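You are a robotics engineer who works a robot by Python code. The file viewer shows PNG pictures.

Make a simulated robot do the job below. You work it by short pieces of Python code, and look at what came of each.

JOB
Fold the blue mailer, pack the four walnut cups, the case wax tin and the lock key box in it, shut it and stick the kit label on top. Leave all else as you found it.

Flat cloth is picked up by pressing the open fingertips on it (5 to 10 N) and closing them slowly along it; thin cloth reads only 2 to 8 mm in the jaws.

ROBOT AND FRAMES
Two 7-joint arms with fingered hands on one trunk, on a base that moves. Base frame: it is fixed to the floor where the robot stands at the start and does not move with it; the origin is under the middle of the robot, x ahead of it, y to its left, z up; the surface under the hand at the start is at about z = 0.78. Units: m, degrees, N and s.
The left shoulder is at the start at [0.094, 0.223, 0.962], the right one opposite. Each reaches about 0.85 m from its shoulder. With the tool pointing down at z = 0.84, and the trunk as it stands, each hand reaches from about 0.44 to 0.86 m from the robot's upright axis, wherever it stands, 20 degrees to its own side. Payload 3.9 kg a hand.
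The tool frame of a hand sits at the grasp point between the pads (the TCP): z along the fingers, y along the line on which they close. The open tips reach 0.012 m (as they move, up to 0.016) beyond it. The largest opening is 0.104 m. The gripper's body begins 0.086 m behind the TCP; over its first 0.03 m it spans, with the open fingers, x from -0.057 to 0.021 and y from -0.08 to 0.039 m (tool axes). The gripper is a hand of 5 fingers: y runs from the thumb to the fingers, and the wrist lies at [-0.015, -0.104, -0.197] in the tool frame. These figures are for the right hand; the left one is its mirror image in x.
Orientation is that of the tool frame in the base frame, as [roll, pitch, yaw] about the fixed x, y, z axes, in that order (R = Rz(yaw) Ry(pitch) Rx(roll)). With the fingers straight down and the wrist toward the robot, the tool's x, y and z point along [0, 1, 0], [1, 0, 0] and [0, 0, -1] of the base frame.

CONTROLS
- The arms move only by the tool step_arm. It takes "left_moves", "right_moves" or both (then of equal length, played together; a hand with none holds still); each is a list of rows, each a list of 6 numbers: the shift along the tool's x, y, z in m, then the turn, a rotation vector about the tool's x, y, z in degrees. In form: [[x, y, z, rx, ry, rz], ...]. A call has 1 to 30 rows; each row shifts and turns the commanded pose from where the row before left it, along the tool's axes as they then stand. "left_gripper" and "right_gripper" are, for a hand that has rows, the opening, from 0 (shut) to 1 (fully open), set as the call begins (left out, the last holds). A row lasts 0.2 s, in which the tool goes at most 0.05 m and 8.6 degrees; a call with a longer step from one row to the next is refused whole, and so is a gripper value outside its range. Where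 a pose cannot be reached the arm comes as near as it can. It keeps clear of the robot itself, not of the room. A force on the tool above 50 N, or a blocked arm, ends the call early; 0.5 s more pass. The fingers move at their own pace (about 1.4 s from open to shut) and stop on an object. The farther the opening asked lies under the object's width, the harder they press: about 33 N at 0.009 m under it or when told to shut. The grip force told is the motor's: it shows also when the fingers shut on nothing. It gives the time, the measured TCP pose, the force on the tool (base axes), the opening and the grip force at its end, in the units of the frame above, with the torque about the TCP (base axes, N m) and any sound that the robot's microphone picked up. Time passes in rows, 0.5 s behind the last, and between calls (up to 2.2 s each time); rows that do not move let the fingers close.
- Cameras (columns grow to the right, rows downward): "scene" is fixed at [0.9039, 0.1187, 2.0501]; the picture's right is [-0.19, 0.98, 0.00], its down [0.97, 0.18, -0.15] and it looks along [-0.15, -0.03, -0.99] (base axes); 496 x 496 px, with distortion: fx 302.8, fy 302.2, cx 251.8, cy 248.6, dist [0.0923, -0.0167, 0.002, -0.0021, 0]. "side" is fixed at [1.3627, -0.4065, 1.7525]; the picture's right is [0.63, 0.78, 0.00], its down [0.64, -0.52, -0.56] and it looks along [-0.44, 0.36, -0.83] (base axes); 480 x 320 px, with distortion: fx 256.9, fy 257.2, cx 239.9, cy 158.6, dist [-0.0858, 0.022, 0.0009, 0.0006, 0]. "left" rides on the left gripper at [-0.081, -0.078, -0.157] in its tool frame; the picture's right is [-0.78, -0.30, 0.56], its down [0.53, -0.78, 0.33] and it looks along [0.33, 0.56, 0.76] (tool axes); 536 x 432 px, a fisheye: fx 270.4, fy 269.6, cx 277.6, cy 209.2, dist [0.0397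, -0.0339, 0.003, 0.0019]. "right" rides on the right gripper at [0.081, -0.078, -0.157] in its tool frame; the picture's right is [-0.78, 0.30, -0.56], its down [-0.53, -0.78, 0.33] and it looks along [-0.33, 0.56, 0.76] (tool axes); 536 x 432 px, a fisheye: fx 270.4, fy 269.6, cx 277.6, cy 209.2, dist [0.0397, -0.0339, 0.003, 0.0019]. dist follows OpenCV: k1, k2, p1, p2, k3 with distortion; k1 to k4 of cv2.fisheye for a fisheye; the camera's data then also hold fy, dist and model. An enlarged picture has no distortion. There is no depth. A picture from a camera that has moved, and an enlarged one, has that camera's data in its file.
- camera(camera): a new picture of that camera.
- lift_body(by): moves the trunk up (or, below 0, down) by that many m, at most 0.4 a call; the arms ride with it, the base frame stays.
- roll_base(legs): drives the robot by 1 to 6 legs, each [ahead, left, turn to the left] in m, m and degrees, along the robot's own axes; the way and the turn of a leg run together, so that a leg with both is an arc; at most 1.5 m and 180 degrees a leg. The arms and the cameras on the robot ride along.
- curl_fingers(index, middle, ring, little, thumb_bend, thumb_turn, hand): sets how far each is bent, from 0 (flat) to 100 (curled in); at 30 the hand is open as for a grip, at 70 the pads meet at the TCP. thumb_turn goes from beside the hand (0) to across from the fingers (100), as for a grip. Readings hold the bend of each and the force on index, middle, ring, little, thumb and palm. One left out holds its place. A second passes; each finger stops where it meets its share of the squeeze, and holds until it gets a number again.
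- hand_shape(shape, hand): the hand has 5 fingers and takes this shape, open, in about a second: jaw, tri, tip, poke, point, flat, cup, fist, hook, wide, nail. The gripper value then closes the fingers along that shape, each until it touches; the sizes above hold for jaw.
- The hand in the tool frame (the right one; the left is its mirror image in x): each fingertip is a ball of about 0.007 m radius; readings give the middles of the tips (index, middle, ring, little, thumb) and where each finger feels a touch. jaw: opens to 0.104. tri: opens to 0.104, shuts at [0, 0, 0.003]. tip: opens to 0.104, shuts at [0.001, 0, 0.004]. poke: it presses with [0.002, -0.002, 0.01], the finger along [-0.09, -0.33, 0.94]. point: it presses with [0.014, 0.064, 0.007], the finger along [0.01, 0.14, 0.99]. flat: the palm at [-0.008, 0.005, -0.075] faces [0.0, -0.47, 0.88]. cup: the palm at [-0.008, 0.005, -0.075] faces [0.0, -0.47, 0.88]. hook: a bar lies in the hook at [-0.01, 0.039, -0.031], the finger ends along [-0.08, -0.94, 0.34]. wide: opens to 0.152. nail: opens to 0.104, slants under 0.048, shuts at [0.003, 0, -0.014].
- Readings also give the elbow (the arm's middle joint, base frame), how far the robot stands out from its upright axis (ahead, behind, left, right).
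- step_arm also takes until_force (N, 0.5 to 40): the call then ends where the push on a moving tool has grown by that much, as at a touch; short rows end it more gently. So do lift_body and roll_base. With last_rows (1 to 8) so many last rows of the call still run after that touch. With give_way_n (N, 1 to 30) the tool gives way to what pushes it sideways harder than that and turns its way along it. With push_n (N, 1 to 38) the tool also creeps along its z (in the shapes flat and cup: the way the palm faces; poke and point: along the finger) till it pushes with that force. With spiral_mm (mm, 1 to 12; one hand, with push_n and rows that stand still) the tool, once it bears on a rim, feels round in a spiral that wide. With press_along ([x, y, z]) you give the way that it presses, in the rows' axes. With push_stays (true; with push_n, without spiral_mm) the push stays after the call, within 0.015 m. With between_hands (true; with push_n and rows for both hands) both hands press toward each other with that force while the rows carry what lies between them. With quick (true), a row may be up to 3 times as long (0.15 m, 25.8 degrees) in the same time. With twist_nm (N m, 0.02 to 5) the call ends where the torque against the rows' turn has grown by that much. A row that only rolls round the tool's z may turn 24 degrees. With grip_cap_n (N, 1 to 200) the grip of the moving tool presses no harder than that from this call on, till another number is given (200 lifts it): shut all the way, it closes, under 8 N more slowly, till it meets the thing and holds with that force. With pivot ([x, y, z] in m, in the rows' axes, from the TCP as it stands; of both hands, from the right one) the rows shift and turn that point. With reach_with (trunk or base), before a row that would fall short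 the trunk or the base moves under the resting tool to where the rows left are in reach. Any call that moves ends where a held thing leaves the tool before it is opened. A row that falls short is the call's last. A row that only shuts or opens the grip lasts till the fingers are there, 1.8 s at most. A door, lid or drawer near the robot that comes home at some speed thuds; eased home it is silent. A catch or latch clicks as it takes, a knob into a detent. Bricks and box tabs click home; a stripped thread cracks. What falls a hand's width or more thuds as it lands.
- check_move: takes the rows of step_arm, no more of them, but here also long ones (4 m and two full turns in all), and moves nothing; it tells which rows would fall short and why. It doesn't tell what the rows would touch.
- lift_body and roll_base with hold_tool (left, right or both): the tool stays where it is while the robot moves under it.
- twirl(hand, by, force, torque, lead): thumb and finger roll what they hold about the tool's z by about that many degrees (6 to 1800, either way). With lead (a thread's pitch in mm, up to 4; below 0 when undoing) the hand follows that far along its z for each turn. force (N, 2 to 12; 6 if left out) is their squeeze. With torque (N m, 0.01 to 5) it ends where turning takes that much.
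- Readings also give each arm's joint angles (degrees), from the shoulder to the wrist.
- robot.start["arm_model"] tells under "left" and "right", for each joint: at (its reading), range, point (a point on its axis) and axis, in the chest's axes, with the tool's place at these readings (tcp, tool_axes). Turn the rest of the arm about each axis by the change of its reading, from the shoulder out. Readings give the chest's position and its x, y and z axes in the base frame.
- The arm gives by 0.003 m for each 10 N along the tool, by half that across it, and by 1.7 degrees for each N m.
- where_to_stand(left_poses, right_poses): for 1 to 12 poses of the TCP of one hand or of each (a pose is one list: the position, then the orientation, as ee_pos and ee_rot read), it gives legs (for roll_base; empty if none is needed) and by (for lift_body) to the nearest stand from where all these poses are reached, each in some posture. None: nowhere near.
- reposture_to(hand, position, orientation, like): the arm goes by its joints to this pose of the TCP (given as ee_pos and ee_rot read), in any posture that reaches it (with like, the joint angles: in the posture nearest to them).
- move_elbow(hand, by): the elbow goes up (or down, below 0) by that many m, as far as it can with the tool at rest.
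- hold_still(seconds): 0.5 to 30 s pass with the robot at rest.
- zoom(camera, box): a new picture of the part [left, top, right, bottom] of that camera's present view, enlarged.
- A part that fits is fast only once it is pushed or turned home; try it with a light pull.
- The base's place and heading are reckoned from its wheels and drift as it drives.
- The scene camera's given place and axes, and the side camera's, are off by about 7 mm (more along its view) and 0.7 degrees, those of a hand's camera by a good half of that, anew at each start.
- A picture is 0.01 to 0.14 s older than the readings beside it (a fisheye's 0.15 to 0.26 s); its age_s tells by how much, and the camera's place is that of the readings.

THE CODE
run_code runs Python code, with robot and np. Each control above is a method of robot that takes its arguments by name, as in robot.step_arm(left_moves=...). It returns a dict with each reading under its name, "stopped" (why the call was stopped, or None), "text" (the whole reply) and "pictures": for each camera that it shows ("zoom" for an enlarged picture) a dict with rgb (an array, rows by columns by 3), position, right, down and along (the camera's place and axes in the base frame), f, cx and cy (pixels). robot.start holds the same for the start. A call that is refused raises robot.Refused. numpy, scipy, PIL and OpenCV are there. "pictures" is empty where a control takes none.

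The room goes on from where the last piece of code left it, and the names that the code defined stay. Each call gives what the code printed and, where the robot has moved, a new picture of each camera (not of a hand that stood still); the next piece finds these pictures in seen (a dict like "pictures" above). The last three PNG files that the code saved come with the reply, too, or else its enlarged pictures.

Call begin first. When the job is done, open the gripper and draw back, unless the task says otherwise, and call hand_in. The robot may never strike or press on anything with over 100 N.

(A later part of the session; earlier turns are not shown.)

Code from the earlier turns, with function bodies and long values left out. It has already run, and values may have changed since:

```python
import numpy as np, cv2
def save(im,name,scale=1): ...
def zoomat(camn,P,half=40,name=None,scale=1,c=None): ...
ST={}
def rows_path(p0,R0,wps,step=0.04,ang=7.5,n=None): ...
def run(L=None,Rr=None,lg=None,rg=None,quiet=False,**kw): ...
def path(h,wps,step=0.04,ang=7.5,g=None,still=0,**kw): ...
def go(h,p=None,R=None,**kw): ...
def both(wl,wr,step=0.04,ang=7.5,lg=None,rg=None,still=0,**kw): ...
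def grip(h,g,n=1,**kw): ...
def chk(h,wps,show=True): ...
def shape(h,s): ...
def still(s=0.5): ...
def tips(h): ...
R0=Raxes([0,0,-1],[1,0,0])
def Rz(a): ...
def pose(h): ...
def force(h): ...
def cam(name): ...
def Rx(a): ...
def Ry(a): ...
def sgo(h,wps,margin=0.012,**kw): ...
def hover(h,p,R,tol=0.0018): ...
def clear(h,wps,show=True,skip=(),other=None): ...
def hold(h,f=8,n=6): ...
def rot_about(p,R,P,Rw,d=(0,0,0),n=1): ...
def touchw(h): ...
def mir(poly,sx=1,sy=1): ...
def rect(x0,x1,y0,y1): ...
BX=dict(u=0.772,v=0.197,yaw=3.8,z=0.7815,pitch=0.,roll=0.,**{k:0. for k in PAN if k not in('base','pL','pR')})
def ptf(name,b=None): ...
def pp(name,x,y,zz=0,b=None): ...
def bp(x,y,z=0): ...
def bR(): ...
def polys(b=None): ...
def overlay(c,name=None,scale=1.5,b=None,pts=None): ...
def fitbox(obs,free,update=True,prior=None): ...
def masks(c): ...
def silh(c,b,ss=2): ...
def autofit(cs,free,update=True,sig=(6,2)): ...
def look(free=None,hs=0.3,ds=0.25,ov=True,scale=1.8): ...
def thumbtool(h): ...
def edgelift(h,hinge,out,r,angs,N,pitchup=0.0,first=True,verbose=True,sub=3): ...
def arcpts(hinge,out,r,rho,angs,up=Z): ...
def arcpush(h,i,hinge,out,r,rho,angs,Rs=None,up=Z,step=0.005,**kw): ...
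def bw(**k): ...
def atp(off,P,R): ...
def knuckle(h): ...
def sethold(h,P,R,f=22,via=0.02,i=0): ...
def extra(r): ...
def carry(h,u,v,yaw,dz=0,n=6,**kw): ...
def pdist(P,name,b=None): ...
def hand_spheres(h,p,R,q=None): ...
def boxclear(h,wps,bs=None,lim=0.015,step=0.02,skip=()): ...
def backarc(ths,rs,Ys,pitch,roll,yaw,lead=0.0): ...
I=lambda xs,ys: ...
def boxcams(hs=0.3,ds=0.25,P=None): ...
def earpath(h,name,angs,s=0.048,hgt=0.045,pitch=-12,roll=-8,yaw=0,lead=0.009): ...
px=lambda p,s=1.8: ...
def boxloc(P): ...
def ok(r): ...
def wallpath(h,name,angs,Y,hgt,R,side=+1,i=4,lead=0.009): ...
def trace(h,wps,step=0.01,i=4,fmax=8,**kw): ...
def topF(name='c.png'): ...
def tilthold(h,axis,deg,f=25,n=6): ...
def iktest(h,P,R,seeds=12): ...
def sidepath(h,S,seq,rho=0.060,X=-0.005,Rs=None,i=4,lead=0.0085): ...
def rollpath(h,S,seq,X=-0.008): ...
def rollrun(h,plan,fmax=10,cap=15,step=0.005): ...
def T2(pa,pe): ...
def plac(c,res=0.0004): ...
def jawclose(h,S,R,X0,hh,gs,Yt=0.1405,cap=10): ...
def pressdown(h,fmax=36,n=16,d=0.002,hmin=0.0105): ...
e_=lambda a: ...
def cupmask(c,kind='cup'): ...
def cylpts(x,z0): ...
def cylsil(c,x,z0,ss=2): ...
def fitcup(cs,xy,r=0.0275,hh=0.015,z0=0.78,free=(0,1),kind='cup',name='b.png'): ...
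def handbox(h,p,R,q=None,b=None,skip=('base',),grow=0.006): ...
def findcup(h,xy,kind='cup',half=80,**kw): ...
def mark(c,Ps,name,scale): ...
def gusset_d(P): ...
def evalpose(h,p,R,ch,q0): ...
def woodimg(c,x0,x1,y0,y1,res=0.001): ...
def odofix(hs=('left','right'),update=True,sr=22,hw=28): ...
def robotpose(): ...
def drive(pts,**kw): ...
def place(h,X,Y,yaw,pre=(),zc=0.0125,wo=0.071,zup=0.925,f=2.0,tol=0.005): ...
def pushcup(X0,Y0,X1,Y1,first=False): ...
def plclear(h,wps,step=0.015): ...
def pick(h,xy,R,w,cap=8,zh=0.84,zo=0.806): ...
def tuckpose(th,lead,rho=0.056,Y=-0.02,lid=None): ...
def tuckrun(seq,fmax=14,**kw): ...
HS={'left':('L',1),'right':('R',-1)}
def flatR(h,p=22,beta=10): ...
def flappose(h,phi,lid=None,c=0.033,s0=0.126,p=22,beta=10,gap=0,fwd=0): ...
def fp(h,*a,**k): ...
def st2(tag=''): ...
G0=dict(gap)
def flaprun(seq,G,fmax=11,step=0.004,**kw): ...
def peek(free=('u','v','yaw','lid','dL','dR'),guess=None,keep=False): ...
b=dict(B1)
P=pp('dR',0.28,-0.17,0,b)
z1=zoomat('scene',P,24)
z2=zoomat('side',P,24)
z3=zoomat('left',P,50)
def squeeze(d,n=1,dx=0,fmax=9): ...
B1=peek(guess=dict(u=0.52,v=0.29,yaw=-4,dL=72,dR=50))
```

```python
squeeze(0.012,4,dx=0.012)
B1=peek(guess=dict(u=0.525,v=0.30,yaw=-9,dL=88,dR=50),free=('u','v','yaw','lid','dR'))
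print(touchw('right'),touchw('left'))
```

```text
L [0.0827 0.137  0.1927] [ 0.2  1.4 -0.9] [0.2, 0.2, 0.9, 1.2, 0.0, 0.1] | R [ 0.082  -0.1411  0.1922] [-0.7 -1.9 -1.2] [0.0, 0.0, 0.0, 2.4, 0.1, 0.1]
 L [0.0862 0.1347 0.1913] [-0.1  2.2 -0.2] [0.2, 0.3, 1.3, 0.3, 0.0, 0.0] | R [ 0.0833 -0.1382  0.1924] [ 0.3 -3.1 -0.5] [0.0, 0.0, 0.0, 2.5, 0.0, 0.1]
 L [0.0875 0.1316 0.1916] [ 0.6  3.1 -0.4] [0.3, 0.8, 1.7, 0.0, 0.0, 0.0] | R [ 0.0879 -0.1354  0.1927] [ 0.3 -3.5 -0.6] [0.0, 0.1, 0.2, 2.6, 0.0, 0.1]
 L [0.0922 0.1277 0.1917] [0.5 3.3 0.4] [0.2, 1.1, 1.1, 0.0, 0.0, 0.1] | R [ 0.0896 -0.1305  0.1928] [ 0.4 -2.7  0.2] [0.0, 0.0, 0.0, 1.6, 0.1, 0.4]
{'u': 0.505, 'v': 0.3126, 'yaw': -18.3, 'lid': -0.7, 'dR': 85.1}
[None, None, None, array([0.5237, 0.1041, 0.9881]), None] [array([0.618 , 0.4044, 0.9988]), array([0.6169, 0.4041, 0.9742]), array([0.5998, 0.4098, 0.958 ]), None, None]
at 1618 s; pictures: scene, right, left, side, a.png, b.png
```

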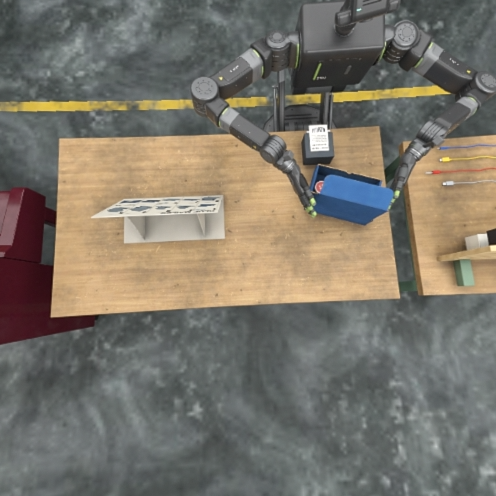

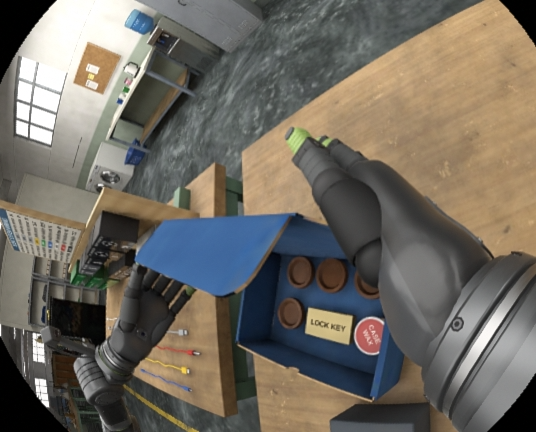

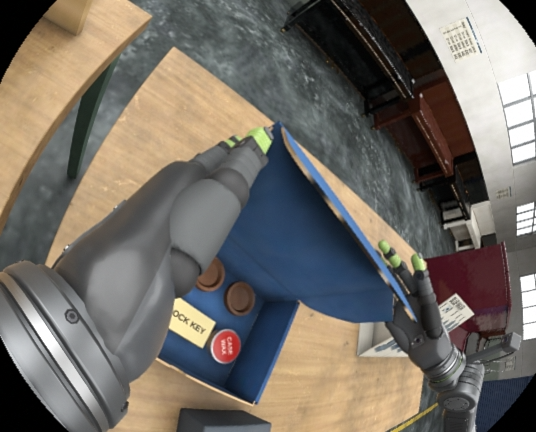

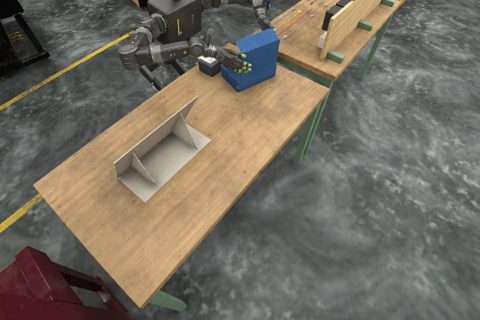

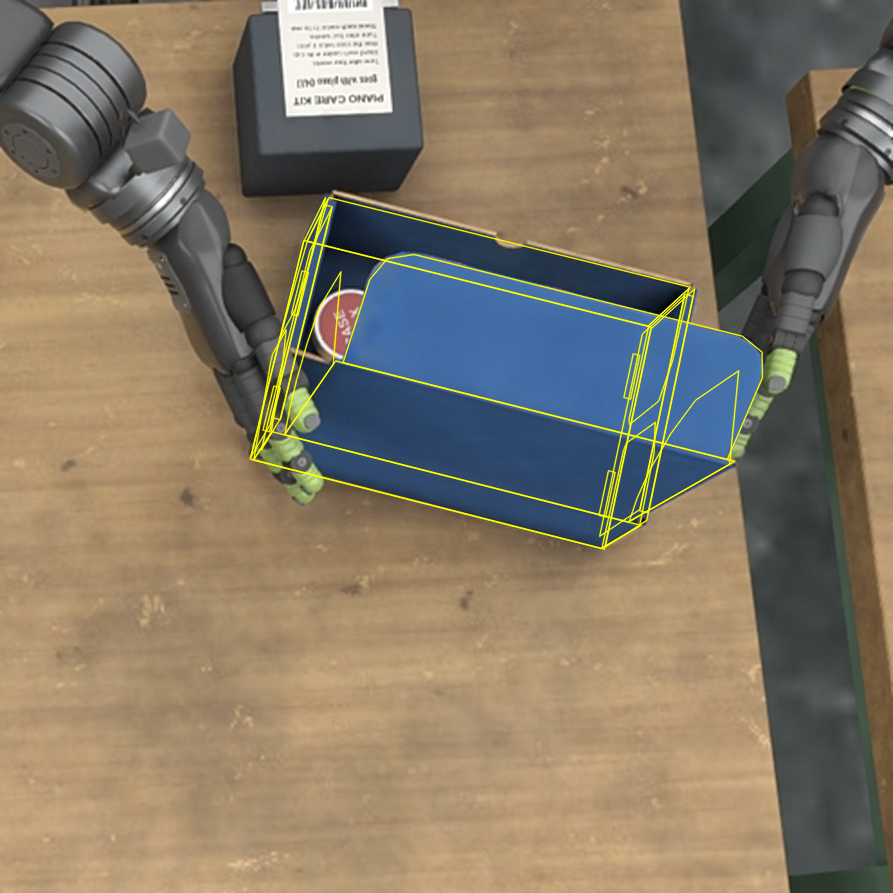

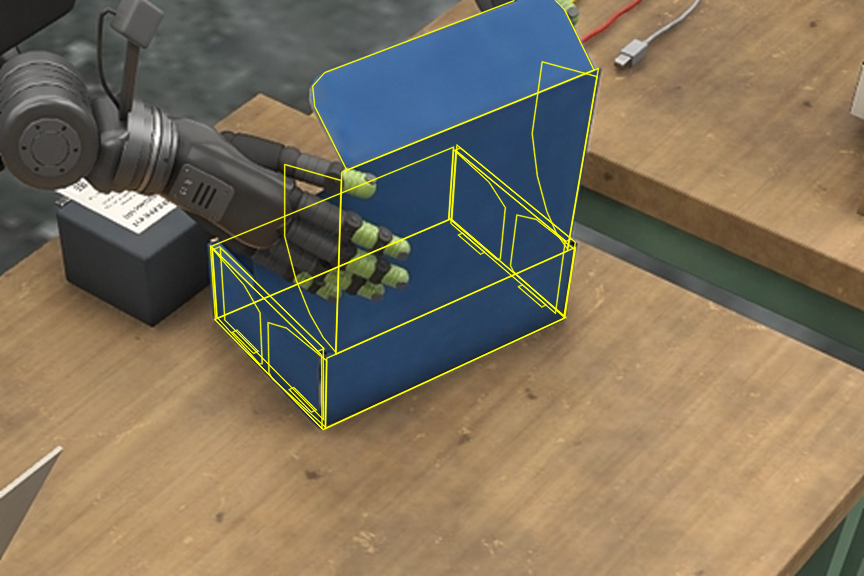

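```python
squeeze(-0.036,3); squeeze(-0.03,1)
BX.update(u=0.505,v=0.3126,yaw=-18.3,lid=-1,dL=58,dR=10)
pl,Rl=pose('left'); pr,Rr_=pose('right')
ok(both([(pl+[-0.05,0.03,0.03],Rl)],[(pr+[-0.05,-0.04,0.03],Rr_)],step=0.02,still=3))
cs=boxcams(0.33)+[cam('left'),cam('right')]; autofit(cs[:2],['u','v','yaw','lid','tuck','dL','dR'],sig=(10,5,2))
overlay(cs[0],'a.png',1.8); overlay(cs[2],'b.png',1.5); overlay(cs[3],'c.png',1.5)
```

```text
L [0.0916 0.1397 0.1903] [-0.4  0.2  0.5] [0.1, 0.0, 0.4, 0.1, 0.0, 0.0] | R [ 0.0918 -0.1418  0.1936] [ 0.4 -0.7  0.3] [0.1, 0.0, 0.0, 0.1, 0.0, 0.1]
 L [0.0937 0.1518 0.1891] [ 0.3  0.7 -0.6] [0.1, 0.0, 0.0, 0.0, 0.0, 0.0] | R [ 0.0897 -0.154   0.1926] [0.2 0.  0.3] [0.0, 0.0, 0.0, 0.0, 0.1, 0.0]
 L [0.0919 0.1622 0.1901] [ 0.3 -0.4  0.1] [0.0, 0.1, 0.0, 0.0, 0.1, 0.1] | R [ 0.0904 -0.1658  0.194 ] [ 0.1  0.7 -0.3] [0.1, 0.1, 0.1, 0.1, 0.0, 0.0]
 L [0.0943 0.1934 0.1899] [-0.2 -1.   0.2] [0.0, 0.1, 0.0, 0.0, 0.0, 0.1] | R [ 0.0913 -0.1966  0.1923] [ 0.6 -0.5  1.1] [0.0, 0.0, 0.1, 0.1, 0.0, 0.0]
L p=[0.4788 0.4616 1.0525] z=[ 0.14 -0.97 -0.2 ] y=[ 0.89  0.21 -0.4 ] F=[0.1 0.5 0.7] w=0.0001 g=0.1 ff=[0.0, 0.0, 0.0, 0.1, 0.1, 0.0] q=[ 90  74 -62 115 100 -42  98]
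R p=[0.4892 0.0825 1.0514] z=[ 0.08  0.98 -0.2 ] y=[ 0.9  -0.16 -0.4 ] F=[0.4 0.2 0.2] w=0.0002 g=0.0 ff=[0.1, 0.1, 0.0, 0.0, 0.0, 0.0] q=[109  74 -84 110 115 -38  83]
{'u': 0.4995, 'v': 0.3056, 'yaw': -18.7, 'lid': -0.1, 'tuck': 56.7, 'dL': 68.2, 'dR': 2.8}
at 1627 s; pictures: scene, right, left, side, a.png, b.png, c.png
```

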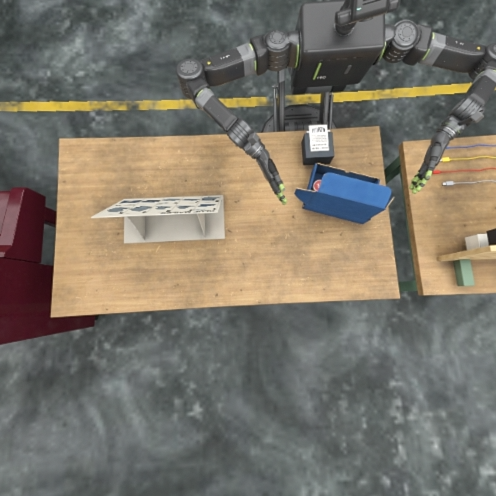

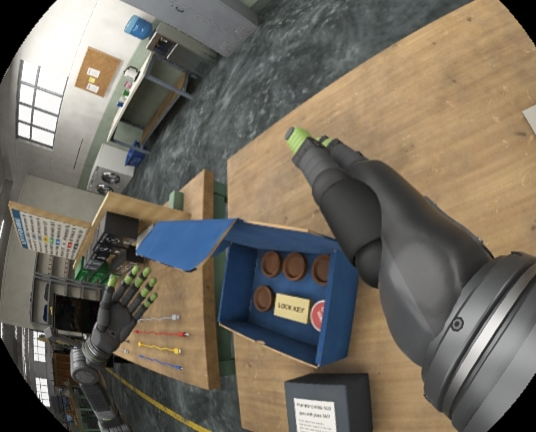

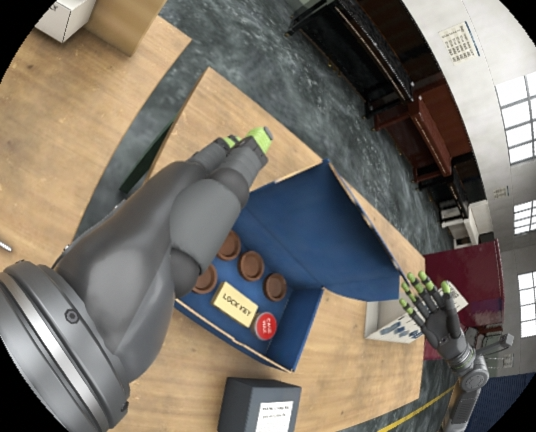

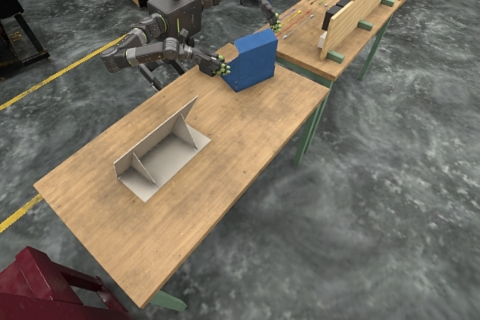

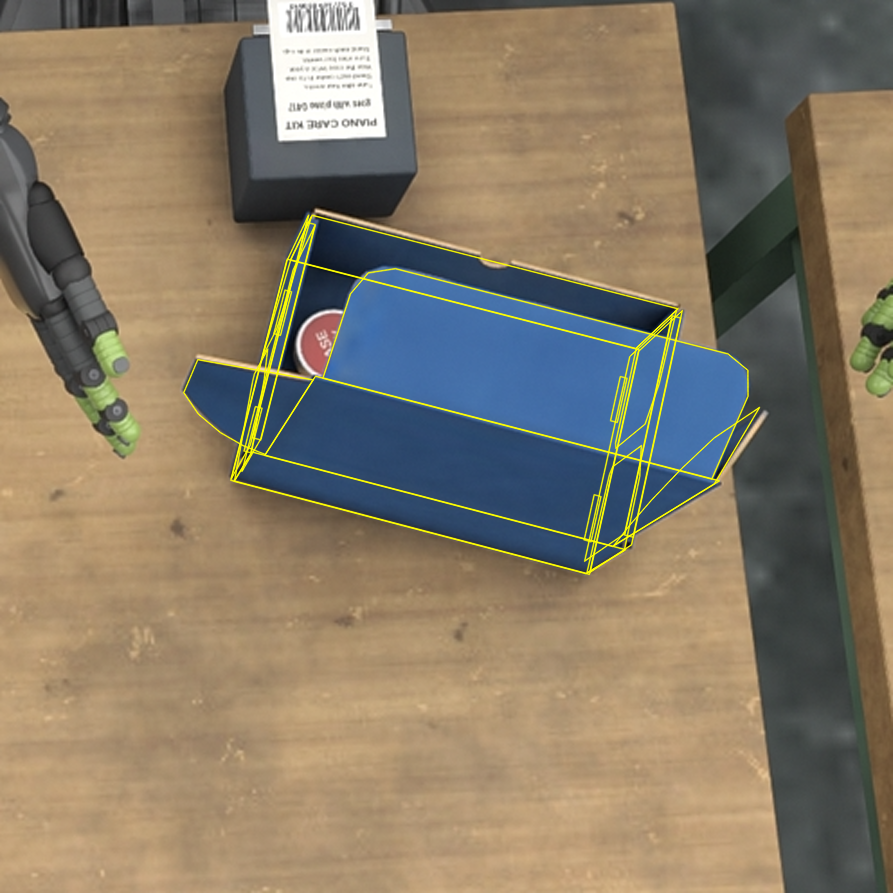

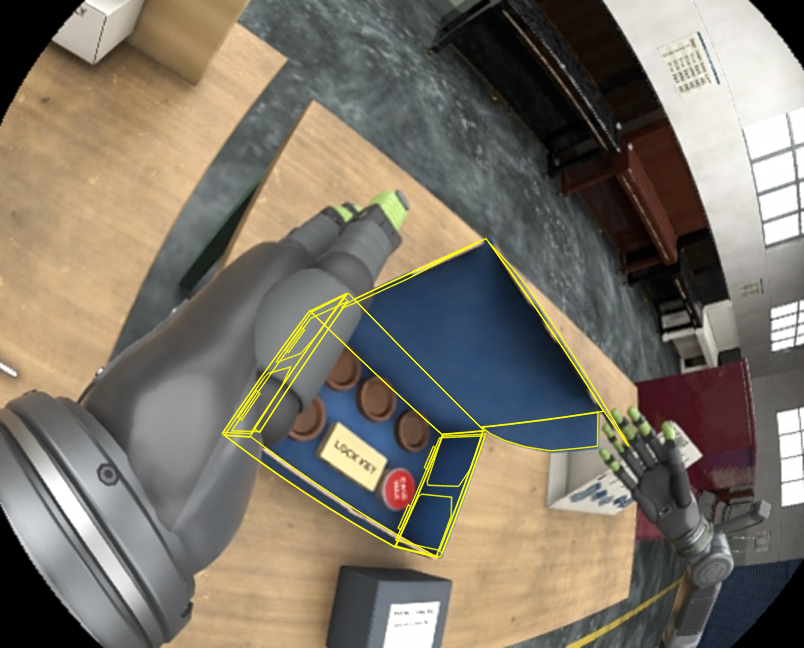

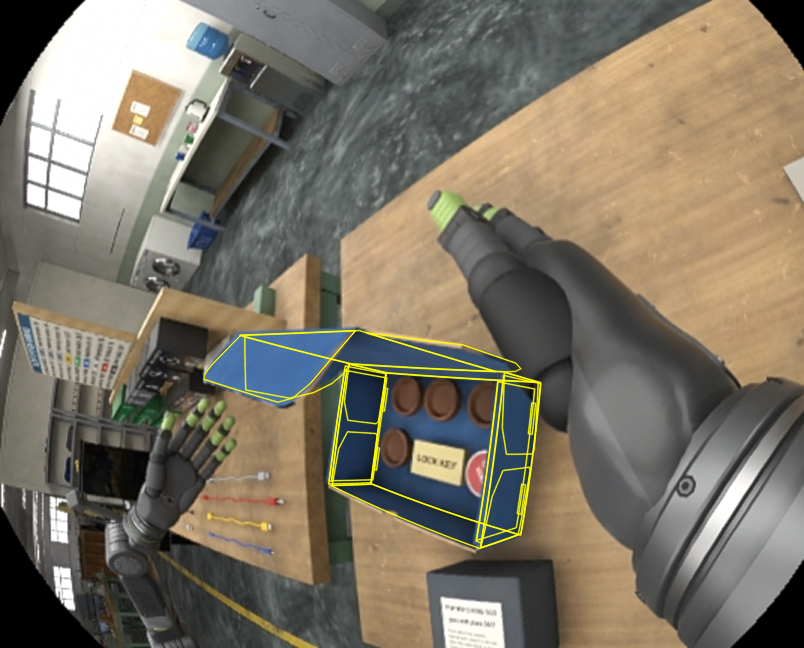

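```python
BX.update(dL=65,dR=0,F=87.5)
h='left'
p,R=pose(h); sgo(h,[(np.array([0.42,0.55,1.02]),Rz(-60)@R0)],step=0.03,still=1); shape(h,'jaw')
RLW=bR()@Rz(-90)@R0
w=[(bp(-0.06,0.15,0.16),RLW),(bp(-0.05,0.131,0.11),RLW),(bp(-0.05,0.131,0.05),RLW)]
grip(h,0.32,n=3,quiet=True); bc=boxclear(h,w,lim=0.02); chk(h,w); assert min([v[0] for v in bc.values()]+[1])>0.005
sgo(h,w[:2],step=0.03,g=0.32,still=2); hover(h,*w[1]); ok(path(h,w[2:],step=0.012,still=2,until_force=3))
grip(h,0.0,n=5,grip_cap_n=18); print(boxloc(tips(h)))
p,R=pose('right'); sgo('right',[(p+[-0.02,-0.06,0.0],R)],step=0.03,quiet=True)
carry(h,0.535,0.277,0,dz=0.0); still(0.5)
cs=look(['u','v','yaw','F','B','lid'])
```

```text
left clear {} ik err 0.000 0.0 [ 99.  64. -54. 100. 109. -90. -18.]
L p=[0.422  0.5497 1.0182] z=[ 0.  0. -1.] y=[ 0.5  -0.86  0.  ] F=[-0.6 -0.1  0.8] w=0.0001 g=0.1 ff=[0.0, 0.0, 0.0, 0.0, 0.1, 0.0] q=[ 99  65 -54 101 109 -89 -18]
left box {'eFL:tip': (0.014, 2), 'sL:tip': (0.013, 2), 'iL:tip': (0.01, 2), 'iL:f3': (0.018, 2)}
every row is in reach
left fingertips at the last pose, as now bent (base frame): [[0.376, 0.519, 0.827], [0.393, 0.517, 0.827], [0.409, 0.515, 0.831], [0.425, 0.512, 0.843], [0.387, 0.566, 0.828]]
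left clear {} ik err 0.000 0.0 [ 90.  36. -61.  73. 111. -97. -68.]
L p=[0.4932 0.4459 0.8919] z=[ 0.  0. -1.] y=[-0.32 -0.95 -0.  ] F=[-0.2  0.   0.2] w=0.0340 g=0.0 ff=[0.0, 0.1, 0.1, 0.0, 0.1, 0.0] q=[ 90  36 -60  74 110 -98 -68]
L p=[0.4936 0.4449 0.8312] z=[-0. -0. -1.] y=[-0.32 -0.95  0.  ] F=[ 0.2  0.2 -0.1] w=0.0340 g=0.0 ff=[0.0, 0.0, 0.0, 0.0, 0.0, 0.0] q=[ 84  37 -62  75 108 -92 -72]
L p=[0.4936 0.4448 0.8314] z=[-0. -0. -1.] y=[-0.32 -0.95  0.  ] F=[-0.2 -0.9  0.2] w=0.0046 g=18.2 ff=[7.6, 3.5, 3.9, 1.6, 16.6, 0.0] q=[ 84  37 -62  74 108 -92 -72]
[[-0.0569  0.1226  0.0467]
 [-0.0395  0.1221  0.0475]
 [-0.0229  0.122   0.0486]
 [-0.0077  0.1214  0.0611]
 [-0.0504  0.1407  0.047 ]]
right clear {} ik err 0.000 0.0 [107.  81. -82. 107. 126. -43.  70.]
left clear {} ik err 0.000 0.0 [ 82.  40. -63.  87. 102. -78. -48.]
L p=[0.4857 0.4067 0.8306] z=[-0.  0. -1.] y=[-0. -1. -0.] F=[-1.2  0.9  2.6] w=0.0034 g=18.3 ff=[8.3, 3.5, 3.7, 1.3, 17.9, 0.0] q=[ 82  40 -62  87 102 -79 -48]
{'u': 0.5416, 'v': 0.2827, 'yaw': 2.2, 'F': 91.9, 'B': 86.6, 'lid': 1.9}
at 1646 s; pictures: scene, right, left, side, a.png, b.png
```

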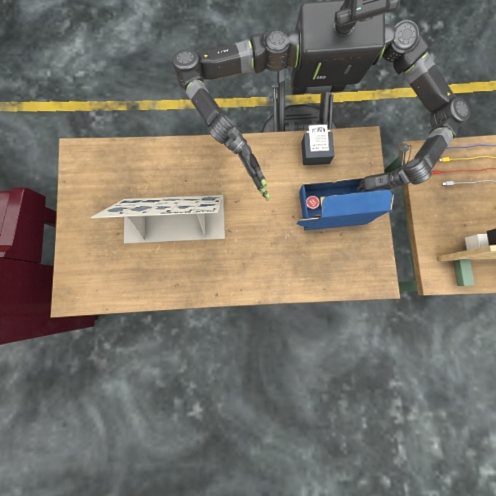

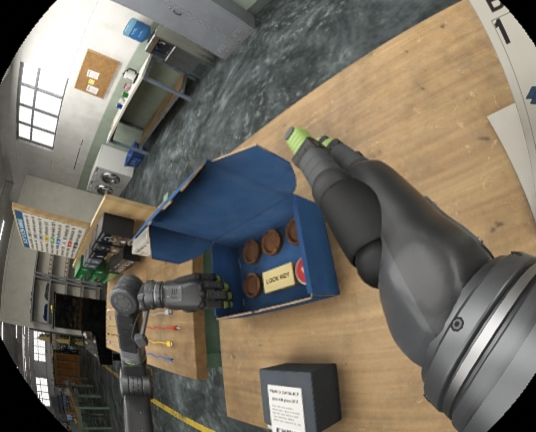

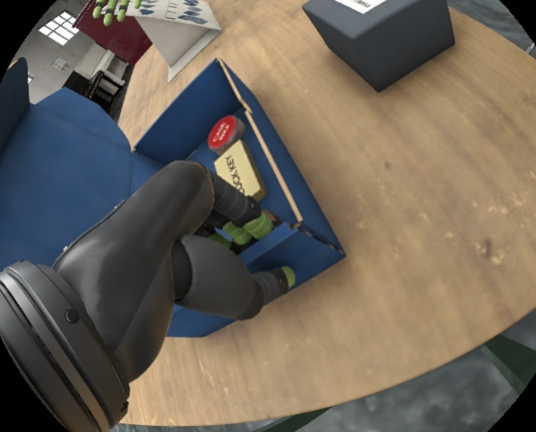

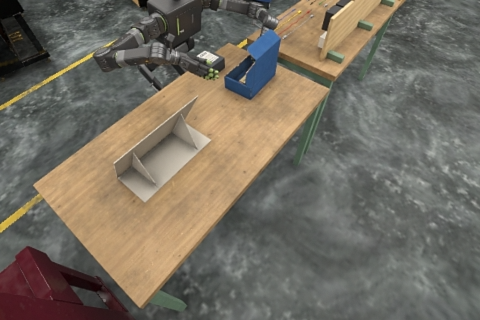

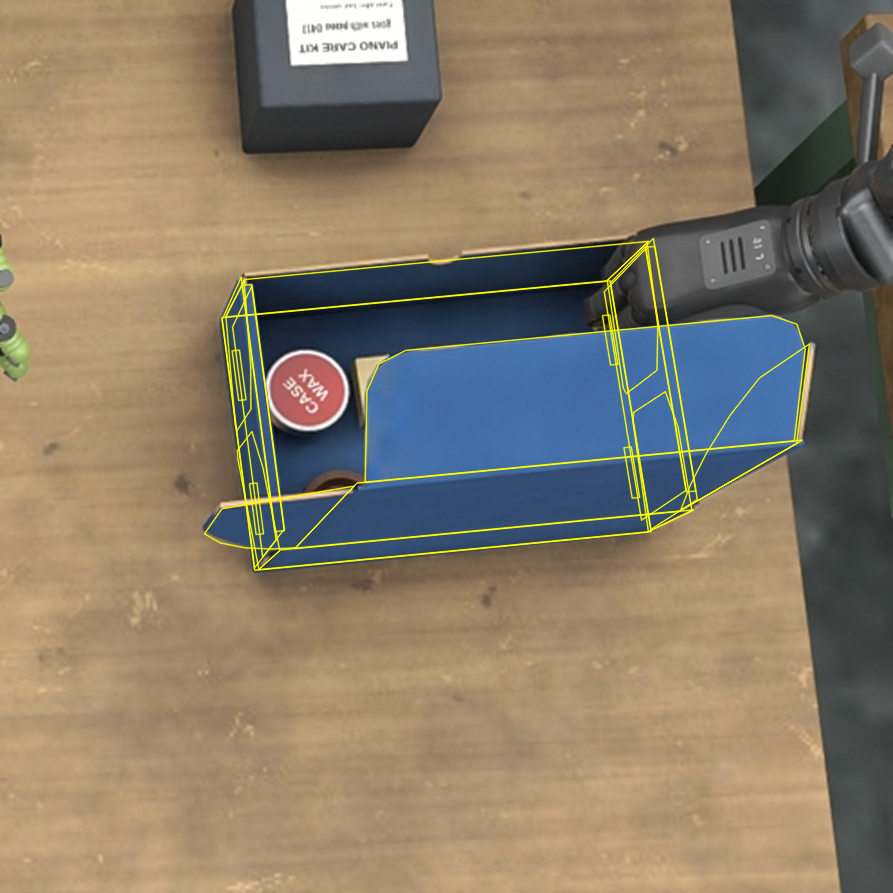

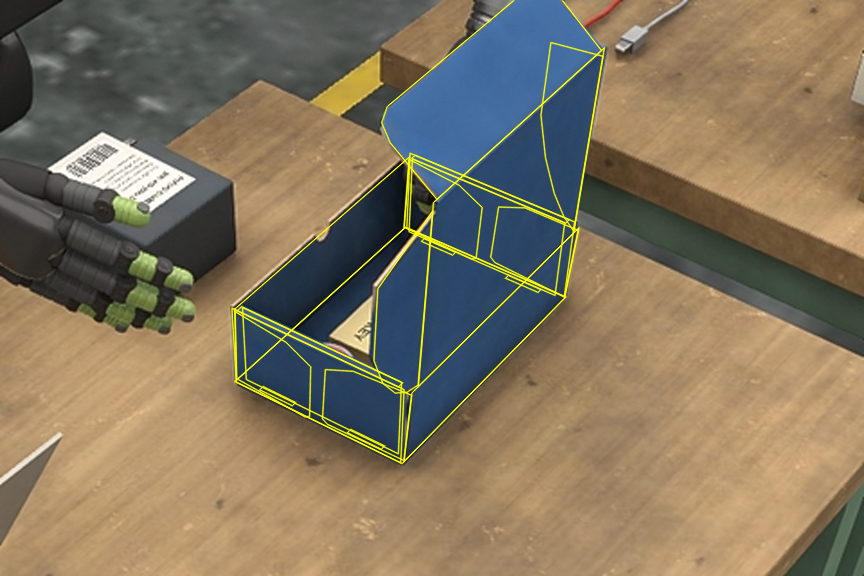

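```python
BX.update(F=88); cs=boxcams(); autofit(cs,['u','v','yaw','B','lid'])
hold('left',8,n=6)
h='right'; shape(h,'jaw'); grip(h,0.35,n=4,quiet=True)
RS=np.stack([[0,0,1.],[1,0,0],[0,1,0]],1)
def dustpose(phi,lead,rho=0.053,s=0.112,lid=None):
    b=bw(dR=phi) if lid is None else bw(dR=phi,lid=lid)
    P=pp('dR',0.164+s,-(0.1215+rho),0,b); R=bR()@Ry(90-b['B']-b['lid'])@Rz(-(phi+lead))@RS
    return (P-R@np.array([0,0,0.003]),R),b
seq=[(0,8),(10,18),(22,20),(35,20),(50,16),(65,10),(80,2),(92,-5)]
W=[dustpose(*s)[0] for s in seq]; Bs=[dustpose(*s)[1] for s in seq]
p0,R0_=W[0]
pre=[(p0-R0_[:,2]*0.06,R0_),(p0-R0_[:,2]*0.035,R0_)]
clear(h,pre+W); boxclear(h,pre+W,bs=[BX]*2+Bs,lim=0.02); chk(h,pre+W)
```

```text
{'u': 0.5443, 'v': 0.2823, 'yaw': 2.3, 'B': 89.0, 'lid': -0.7}
L p=[0.4857 0.4064 0.8302] z=[ 0. -0. -1.] y=[-0. -1.  0.] F=[-1.5  1.2  8.1] w=0.0034 g=17.9 ff=[8.6, 3.6, 3.8, 1.4, 18.9, 0.0] q=[ 82  40 -62  87 101 -79 -48]
right clear {'placard': (0.002, 'wrist'), 'disp': (0.02, 'fore'), 'table': (0.016, 'upper')} ik err 0.005 1.9 [ 65.  15. -61. 103. 144. 104. -24.]
right box {'dR:tip': (0.009, 6)}
every row is in reach
right fingertips at the last pose, as now bent (base frame): [[0.548, 0.265, 0.978], [0.546, 0.264, 0.961], [0.543, 0.262, 0.945], [0.532, 0.256, 0.929], [0.531, 0.313, 0.972]]
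at 1651 s; pictures: scene, right, side, 1761_zoom.png, 1762_zoom.png
```

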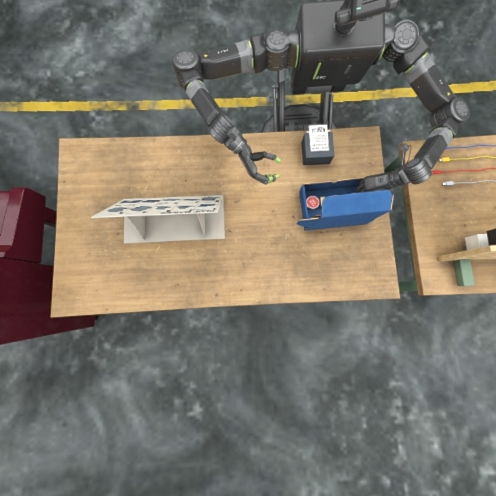

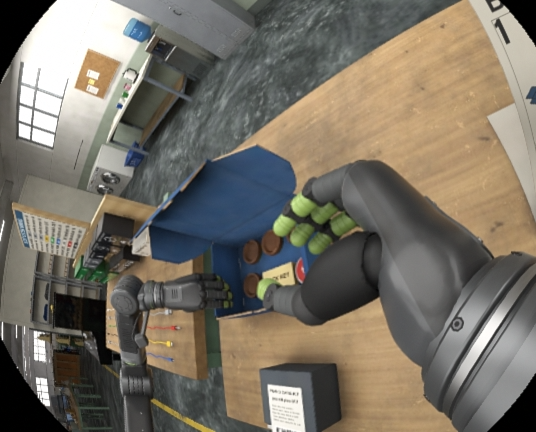

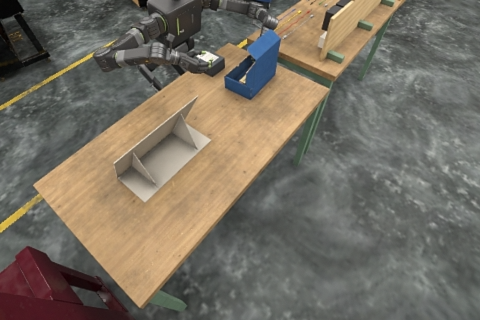

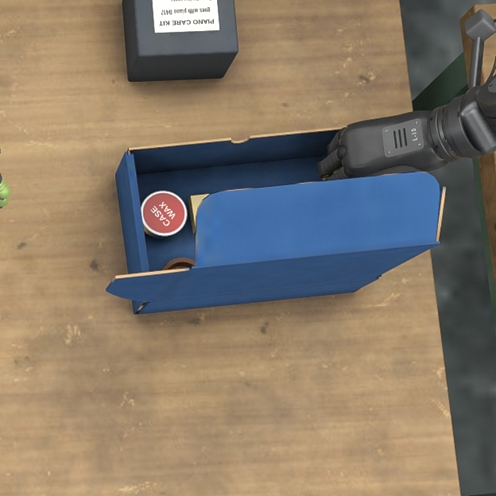

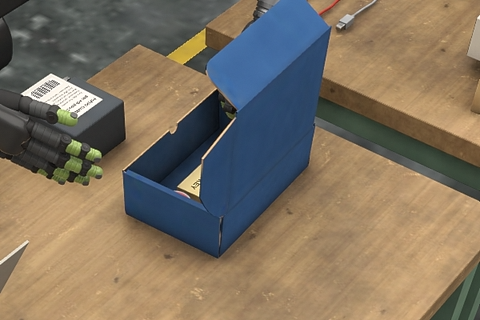

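```python
def dustpose(phi,lead,rho=0.048,s=0.115,lid=None,tau=45):
    b=bw(dR=phi) if lid is None else bw(dR=phi,lid=lid)
    P=pp('dR',0.164+s,-(0.1215+rho),0,b); R=bR()@Ry(90-b['B']-b['lid'])@Rz(-(phi+lead))@Rx(-tau)@RS
    return (P-R@np.array([0,0,0.003]),R),b
for tau in(40,55):
    W=[dustpose(*s,tau=tau)[0] for s in seq]; Bs=[dustpose(*s,tau=tau)[1] for s in seq]
    p0,R0_=W[0]; print(R0_[:,2])
    pre=[(p0-R0_[:,2]*0.07,R0_),(p0-R0_[:,2]*0.045,R0_)]
    clear(h,pre+W); boxclear(h,pre+W,bs=[BX]*2+Bs,lim=0.02); chk(h,pre+W)
```

```text
[ 0.0566  0.7615 -0.6457]
right clear {} ik err 0.000 0.0 [ 115.   18.  -98.   93.   49. -107.  168.]
right box {'dR:tip': (0.01, 6)}
every row is in reach
right fingertips at the last pose, as now bent (base frame): [[0.556, 0.267, 0.978], [0.544, 0.263, 0.966], [0.533, 0.258, 0.956], [0.514, 0.25, 0.952], [0.536, 0.314, 0.975]]
[ 0.0322  0.5698 -0.8212]
right clear {} ik err 0.000 0.0 [ 121.   14. -102.   81.   65. -105.  156.]
right box {'dR:tip': (0.01, 6)}
every row is in reach
right fingertips at the last pose, as now bent (base frame): [[0.557, 0.267, 0.977], [0.543, 0.263, 0.969], [0.529, 0.257, 0.962], [0.51, 0.249, 0.964], [0.536, 0.314, 0.975]]
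at 1651 s; pictures: scene, side
```

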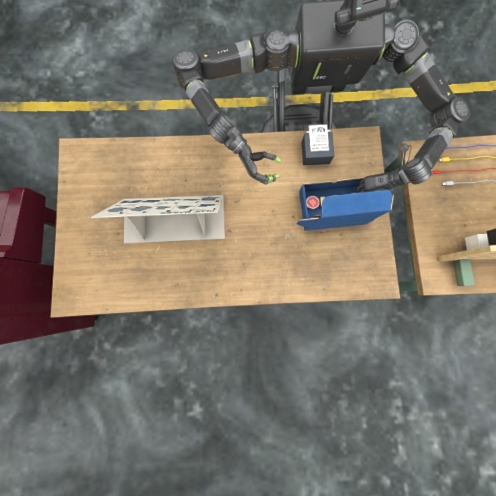

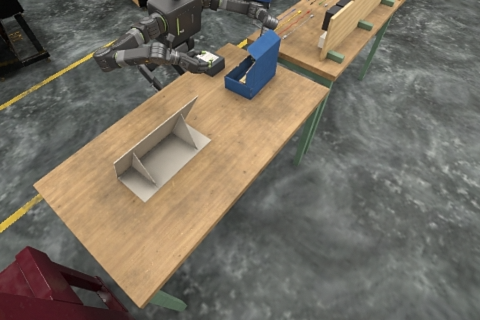

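```python
kw=dict(tau=50)
W=[dustpose(*s,**kw)[0] for s in seq]; p0,R0_=W[0]
pre=[(p0-R0_[:,2]*0.08,R0_),(p0-R0_[:,2]*0.05,R0_)]
sgo(h,pre,step=0.03,still=2); hover(h,*pre[-1],tol=0.003)
ok(path(h,[W[0]],step=0.008,still=2,until_force=3,quiet=True)); go(h,*W[0],still=2)
grip(h,0.0,n=4,grip_cap_n=16)
def dustrun(seq,fmax=9,**kw):
    for s in seq:
        wp,b=dustpose(*s,**kw); r=path(h,[wp],step=0.005,ang=4,still=1,quiet=True); F=force(h)@bR()
        print(s,'F',F.round(1),'ff',ST[h+'_finger forces'],'w %.4f'%ST[h+'_grip_width'],'FL',(force('left')@bR()).round(1))
        if r['stopped'] or np.linalg.norm(F)>fmax: print('HALT'); return False
        BX['dR']=s[0]
    return True
dustrun(seq[1:5],**kw); still(0.5)
cs=look(); overlay(cam('right'),'c.png',1.5)
```

```text
right clear {} ik err 0.000 0.0 [111.  43. -85.  70. 101. -54.  45.]
R p=[0.6415 0.0815 1.0142] z=[ 0.04  0.64 -0.77] y=[ 0.99 -0.1  -0.03] F=[ 0.3  0.8 -0.6] w=0.0371 g=0.1 ff=[0.1, 0.1, 0.1, 0.0, 0.0, 0.1] q=[115  44 -90  71 105 -52  45]
R p=[0.6439 0.1153 0.9744] z=[ 0.05  0.65 -0.76] y=[ 0.99 -0.11 -0.03] F=[-1.1  0.1  0.1] w=0.0371 g=0.1 ff=[0.0, 0.1, 0.0, 0.0, 0.0, 0.0] q=[112  43 -91  75  99 -46  52]
R p=[0.6442 0.1173 0.9757] z=[ 0.05  0.64 -0.76] y=[ 0.99 -0.11 -0.03] F=[0.8 1.8 0.1] w=0.0007 g=15.7 ff=[7.6, 4.3, 1.4, 0.0, 13.2, 0.1] q=[112  43 -91  75  99 -46  52]
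(10, 18) F [0.2 3.7 1.2] ff [6.2, 5.0, 3.4, 0.1, 15.3, 0.0] w 0.0007 FL [ 1.3 -0.9  8. ]
(22, 20) F [-0.2 -1.1  4.4] ff [5.3, 5.8, 4.5, 0.0, 15.8, 0.0] w 0.0007 FL [ 1.2 -1.2  9.3]
(35, 20) F [-1.6 -0.8  3.7] ff [5.3, 5.4, 4.4, 0.0, 15.6, 0.0] w 0.0011 FL [ 0.6 -1.4  8.3]
(50, 16) F [ 0.1 -1.1  4.2] ff [7.1, 5.2, 2.7, 0.0, 13.7, 0.0] w 0.0011 FL [0.3 0.4 9.6]
at 1665 s; pictures: scene, right, side, a.png, b.png, c.png
```

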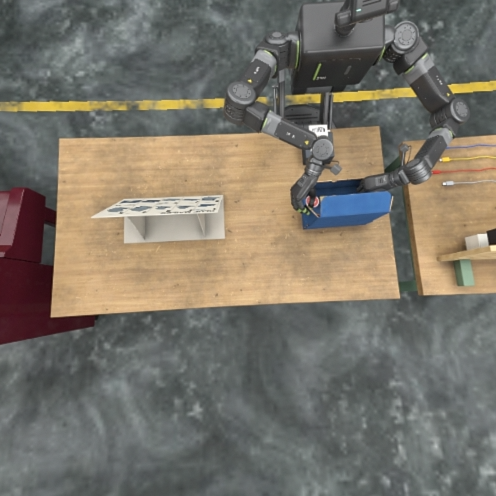

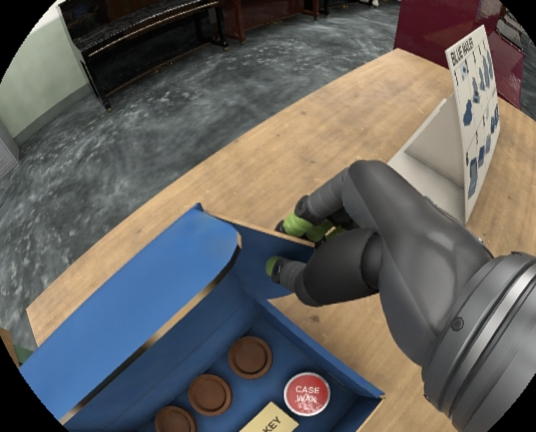

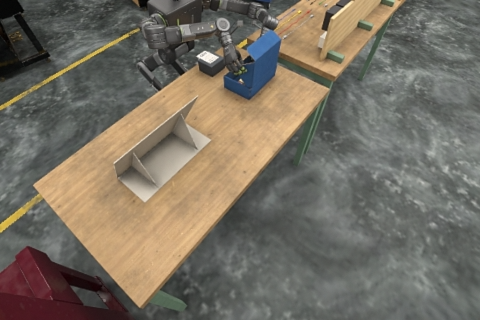

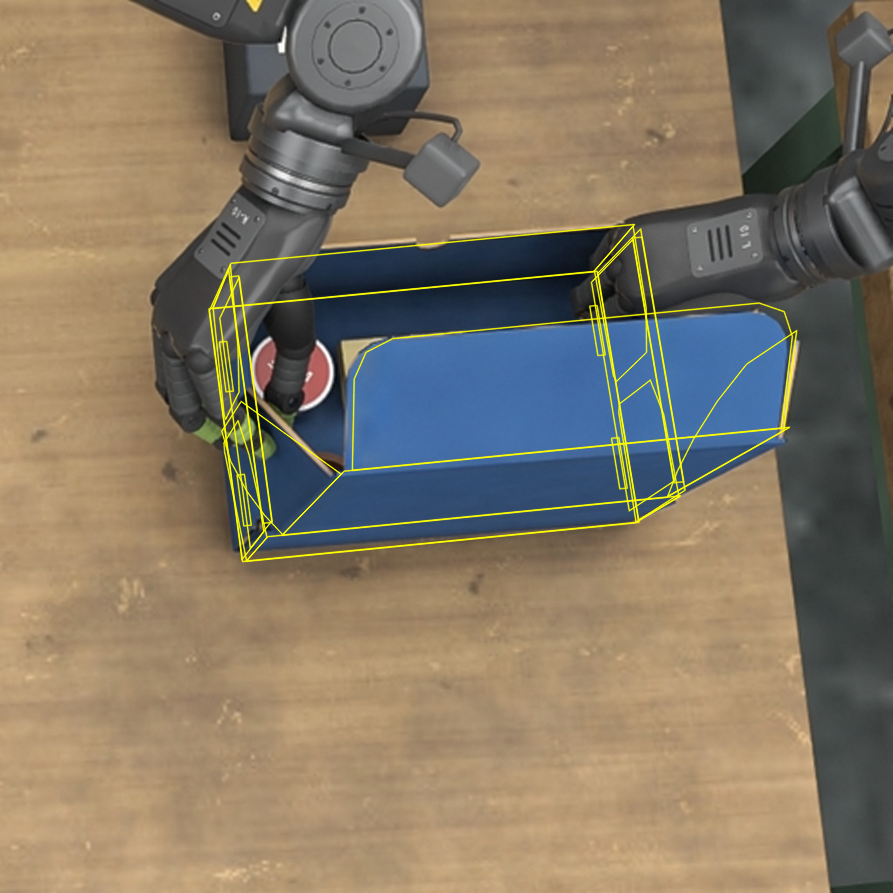

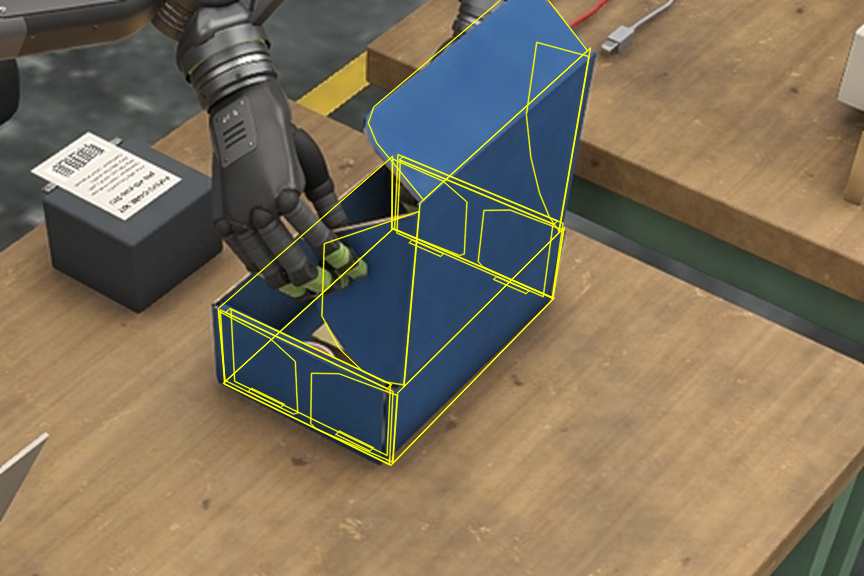

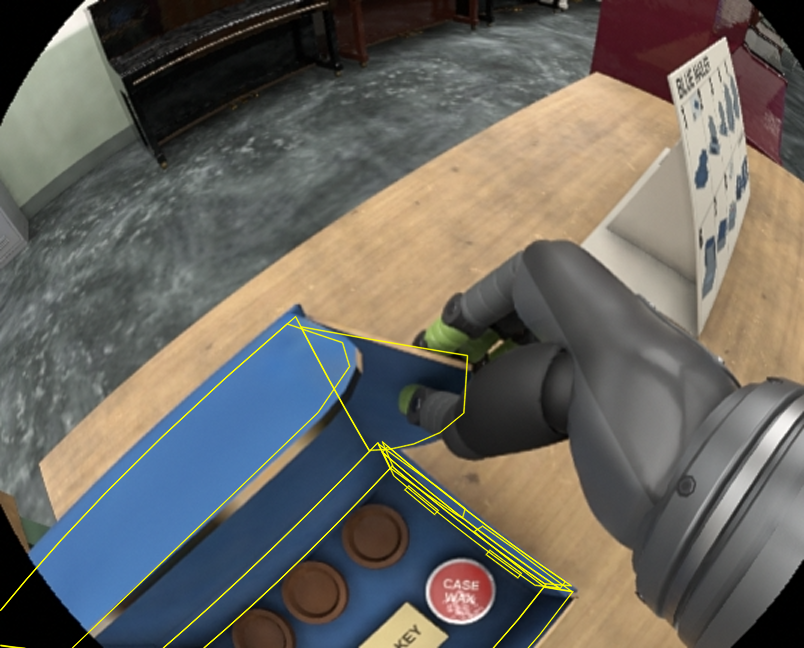

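```python
dustrun([(65,10),(78,3),(88,-2)],**kw); still(3)
c=cam('right'); save(c,'c.png',1.5); cs=boxcams(); save(cs[0],'a.png',1.6)
dustrun([(78,0),(66,0)],**kw)
grip(h,0.42,n=6); p,R=pose(h); go(h,p-R[:,2]*0.06,step=0.012,still=3)
cs=boxcams(); autofit(cs,['u','v','yaw','B','lid','dR','tuck']); overlay(cs[1],'b.png',1.8)
```

```text
(65, 10) F [ 0.9 -1.6  4.7] ff [7.5, 4.8, 2.1, 0.0, 13.1, 0.0] w 0.0012 FL [-0.1 -1.1  7.6]
(78, 3) F [ 0.7 -2.8  1. ] ff [8.8, 4.2, 1.3, 0.0, 11.9, 0.0] w 0.0011 FL [0.7 0.3 7.5]
(88, -2) F [ 0.6 -1.6 -0.8] ff [8.6, 4.1, 1.1, 0.0, 12.0, 0.0] w 0.0011 FL [-0.   0.7  8.7]
(78, 0) F [ 0.5 -0.5 -1.9] ff [7.1, 4.2, 1.5, 0.1, 12.6, 0.0] w 0.0011 FL [0.1 0.2 8.1]
(66, 0) F [-0.3  0.1 -1.2] ff [7.5, 4.2, 1.0, 0.1, 12.4, 0.0] w 0.0011 FL [1.  0.3 9.2]
R p=[0.594  0.1428 0.9782] z=[ 0.55  0.28 -0.79] y=[ 0.44 -0.9  -0.01] F=[-0.2 -0.1 -0.7] w=0.0430 g=0.0 ff=[0.1, 0.1, 0.0, 0.0, 0.0, 0.1] q=[ 127   29 -107   99   60  -85  148]
R p=[0.5628 0.1264 1.0242] z=[ 0.55  0.28 -0.79] y=[ 0.44 -0.9  -0.01] F=[ 0.2 -0.4  0.1] w=0.0430 g=0.1 ff=[0.0, 0.1, 0.0, 0.1, 0.0, 0.1] q=[ 132   34 -103  104   64  -90  145]
{'u': 0.5442, 'v': 0.2814, 'yaw': 1.9, 'B': 89.9, 'lid': 0.3, 'dR': 66.0, 'tuck': 58.2}
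at 1678 s; pictures: scene, right, side, c.png, a.png, b.png
```

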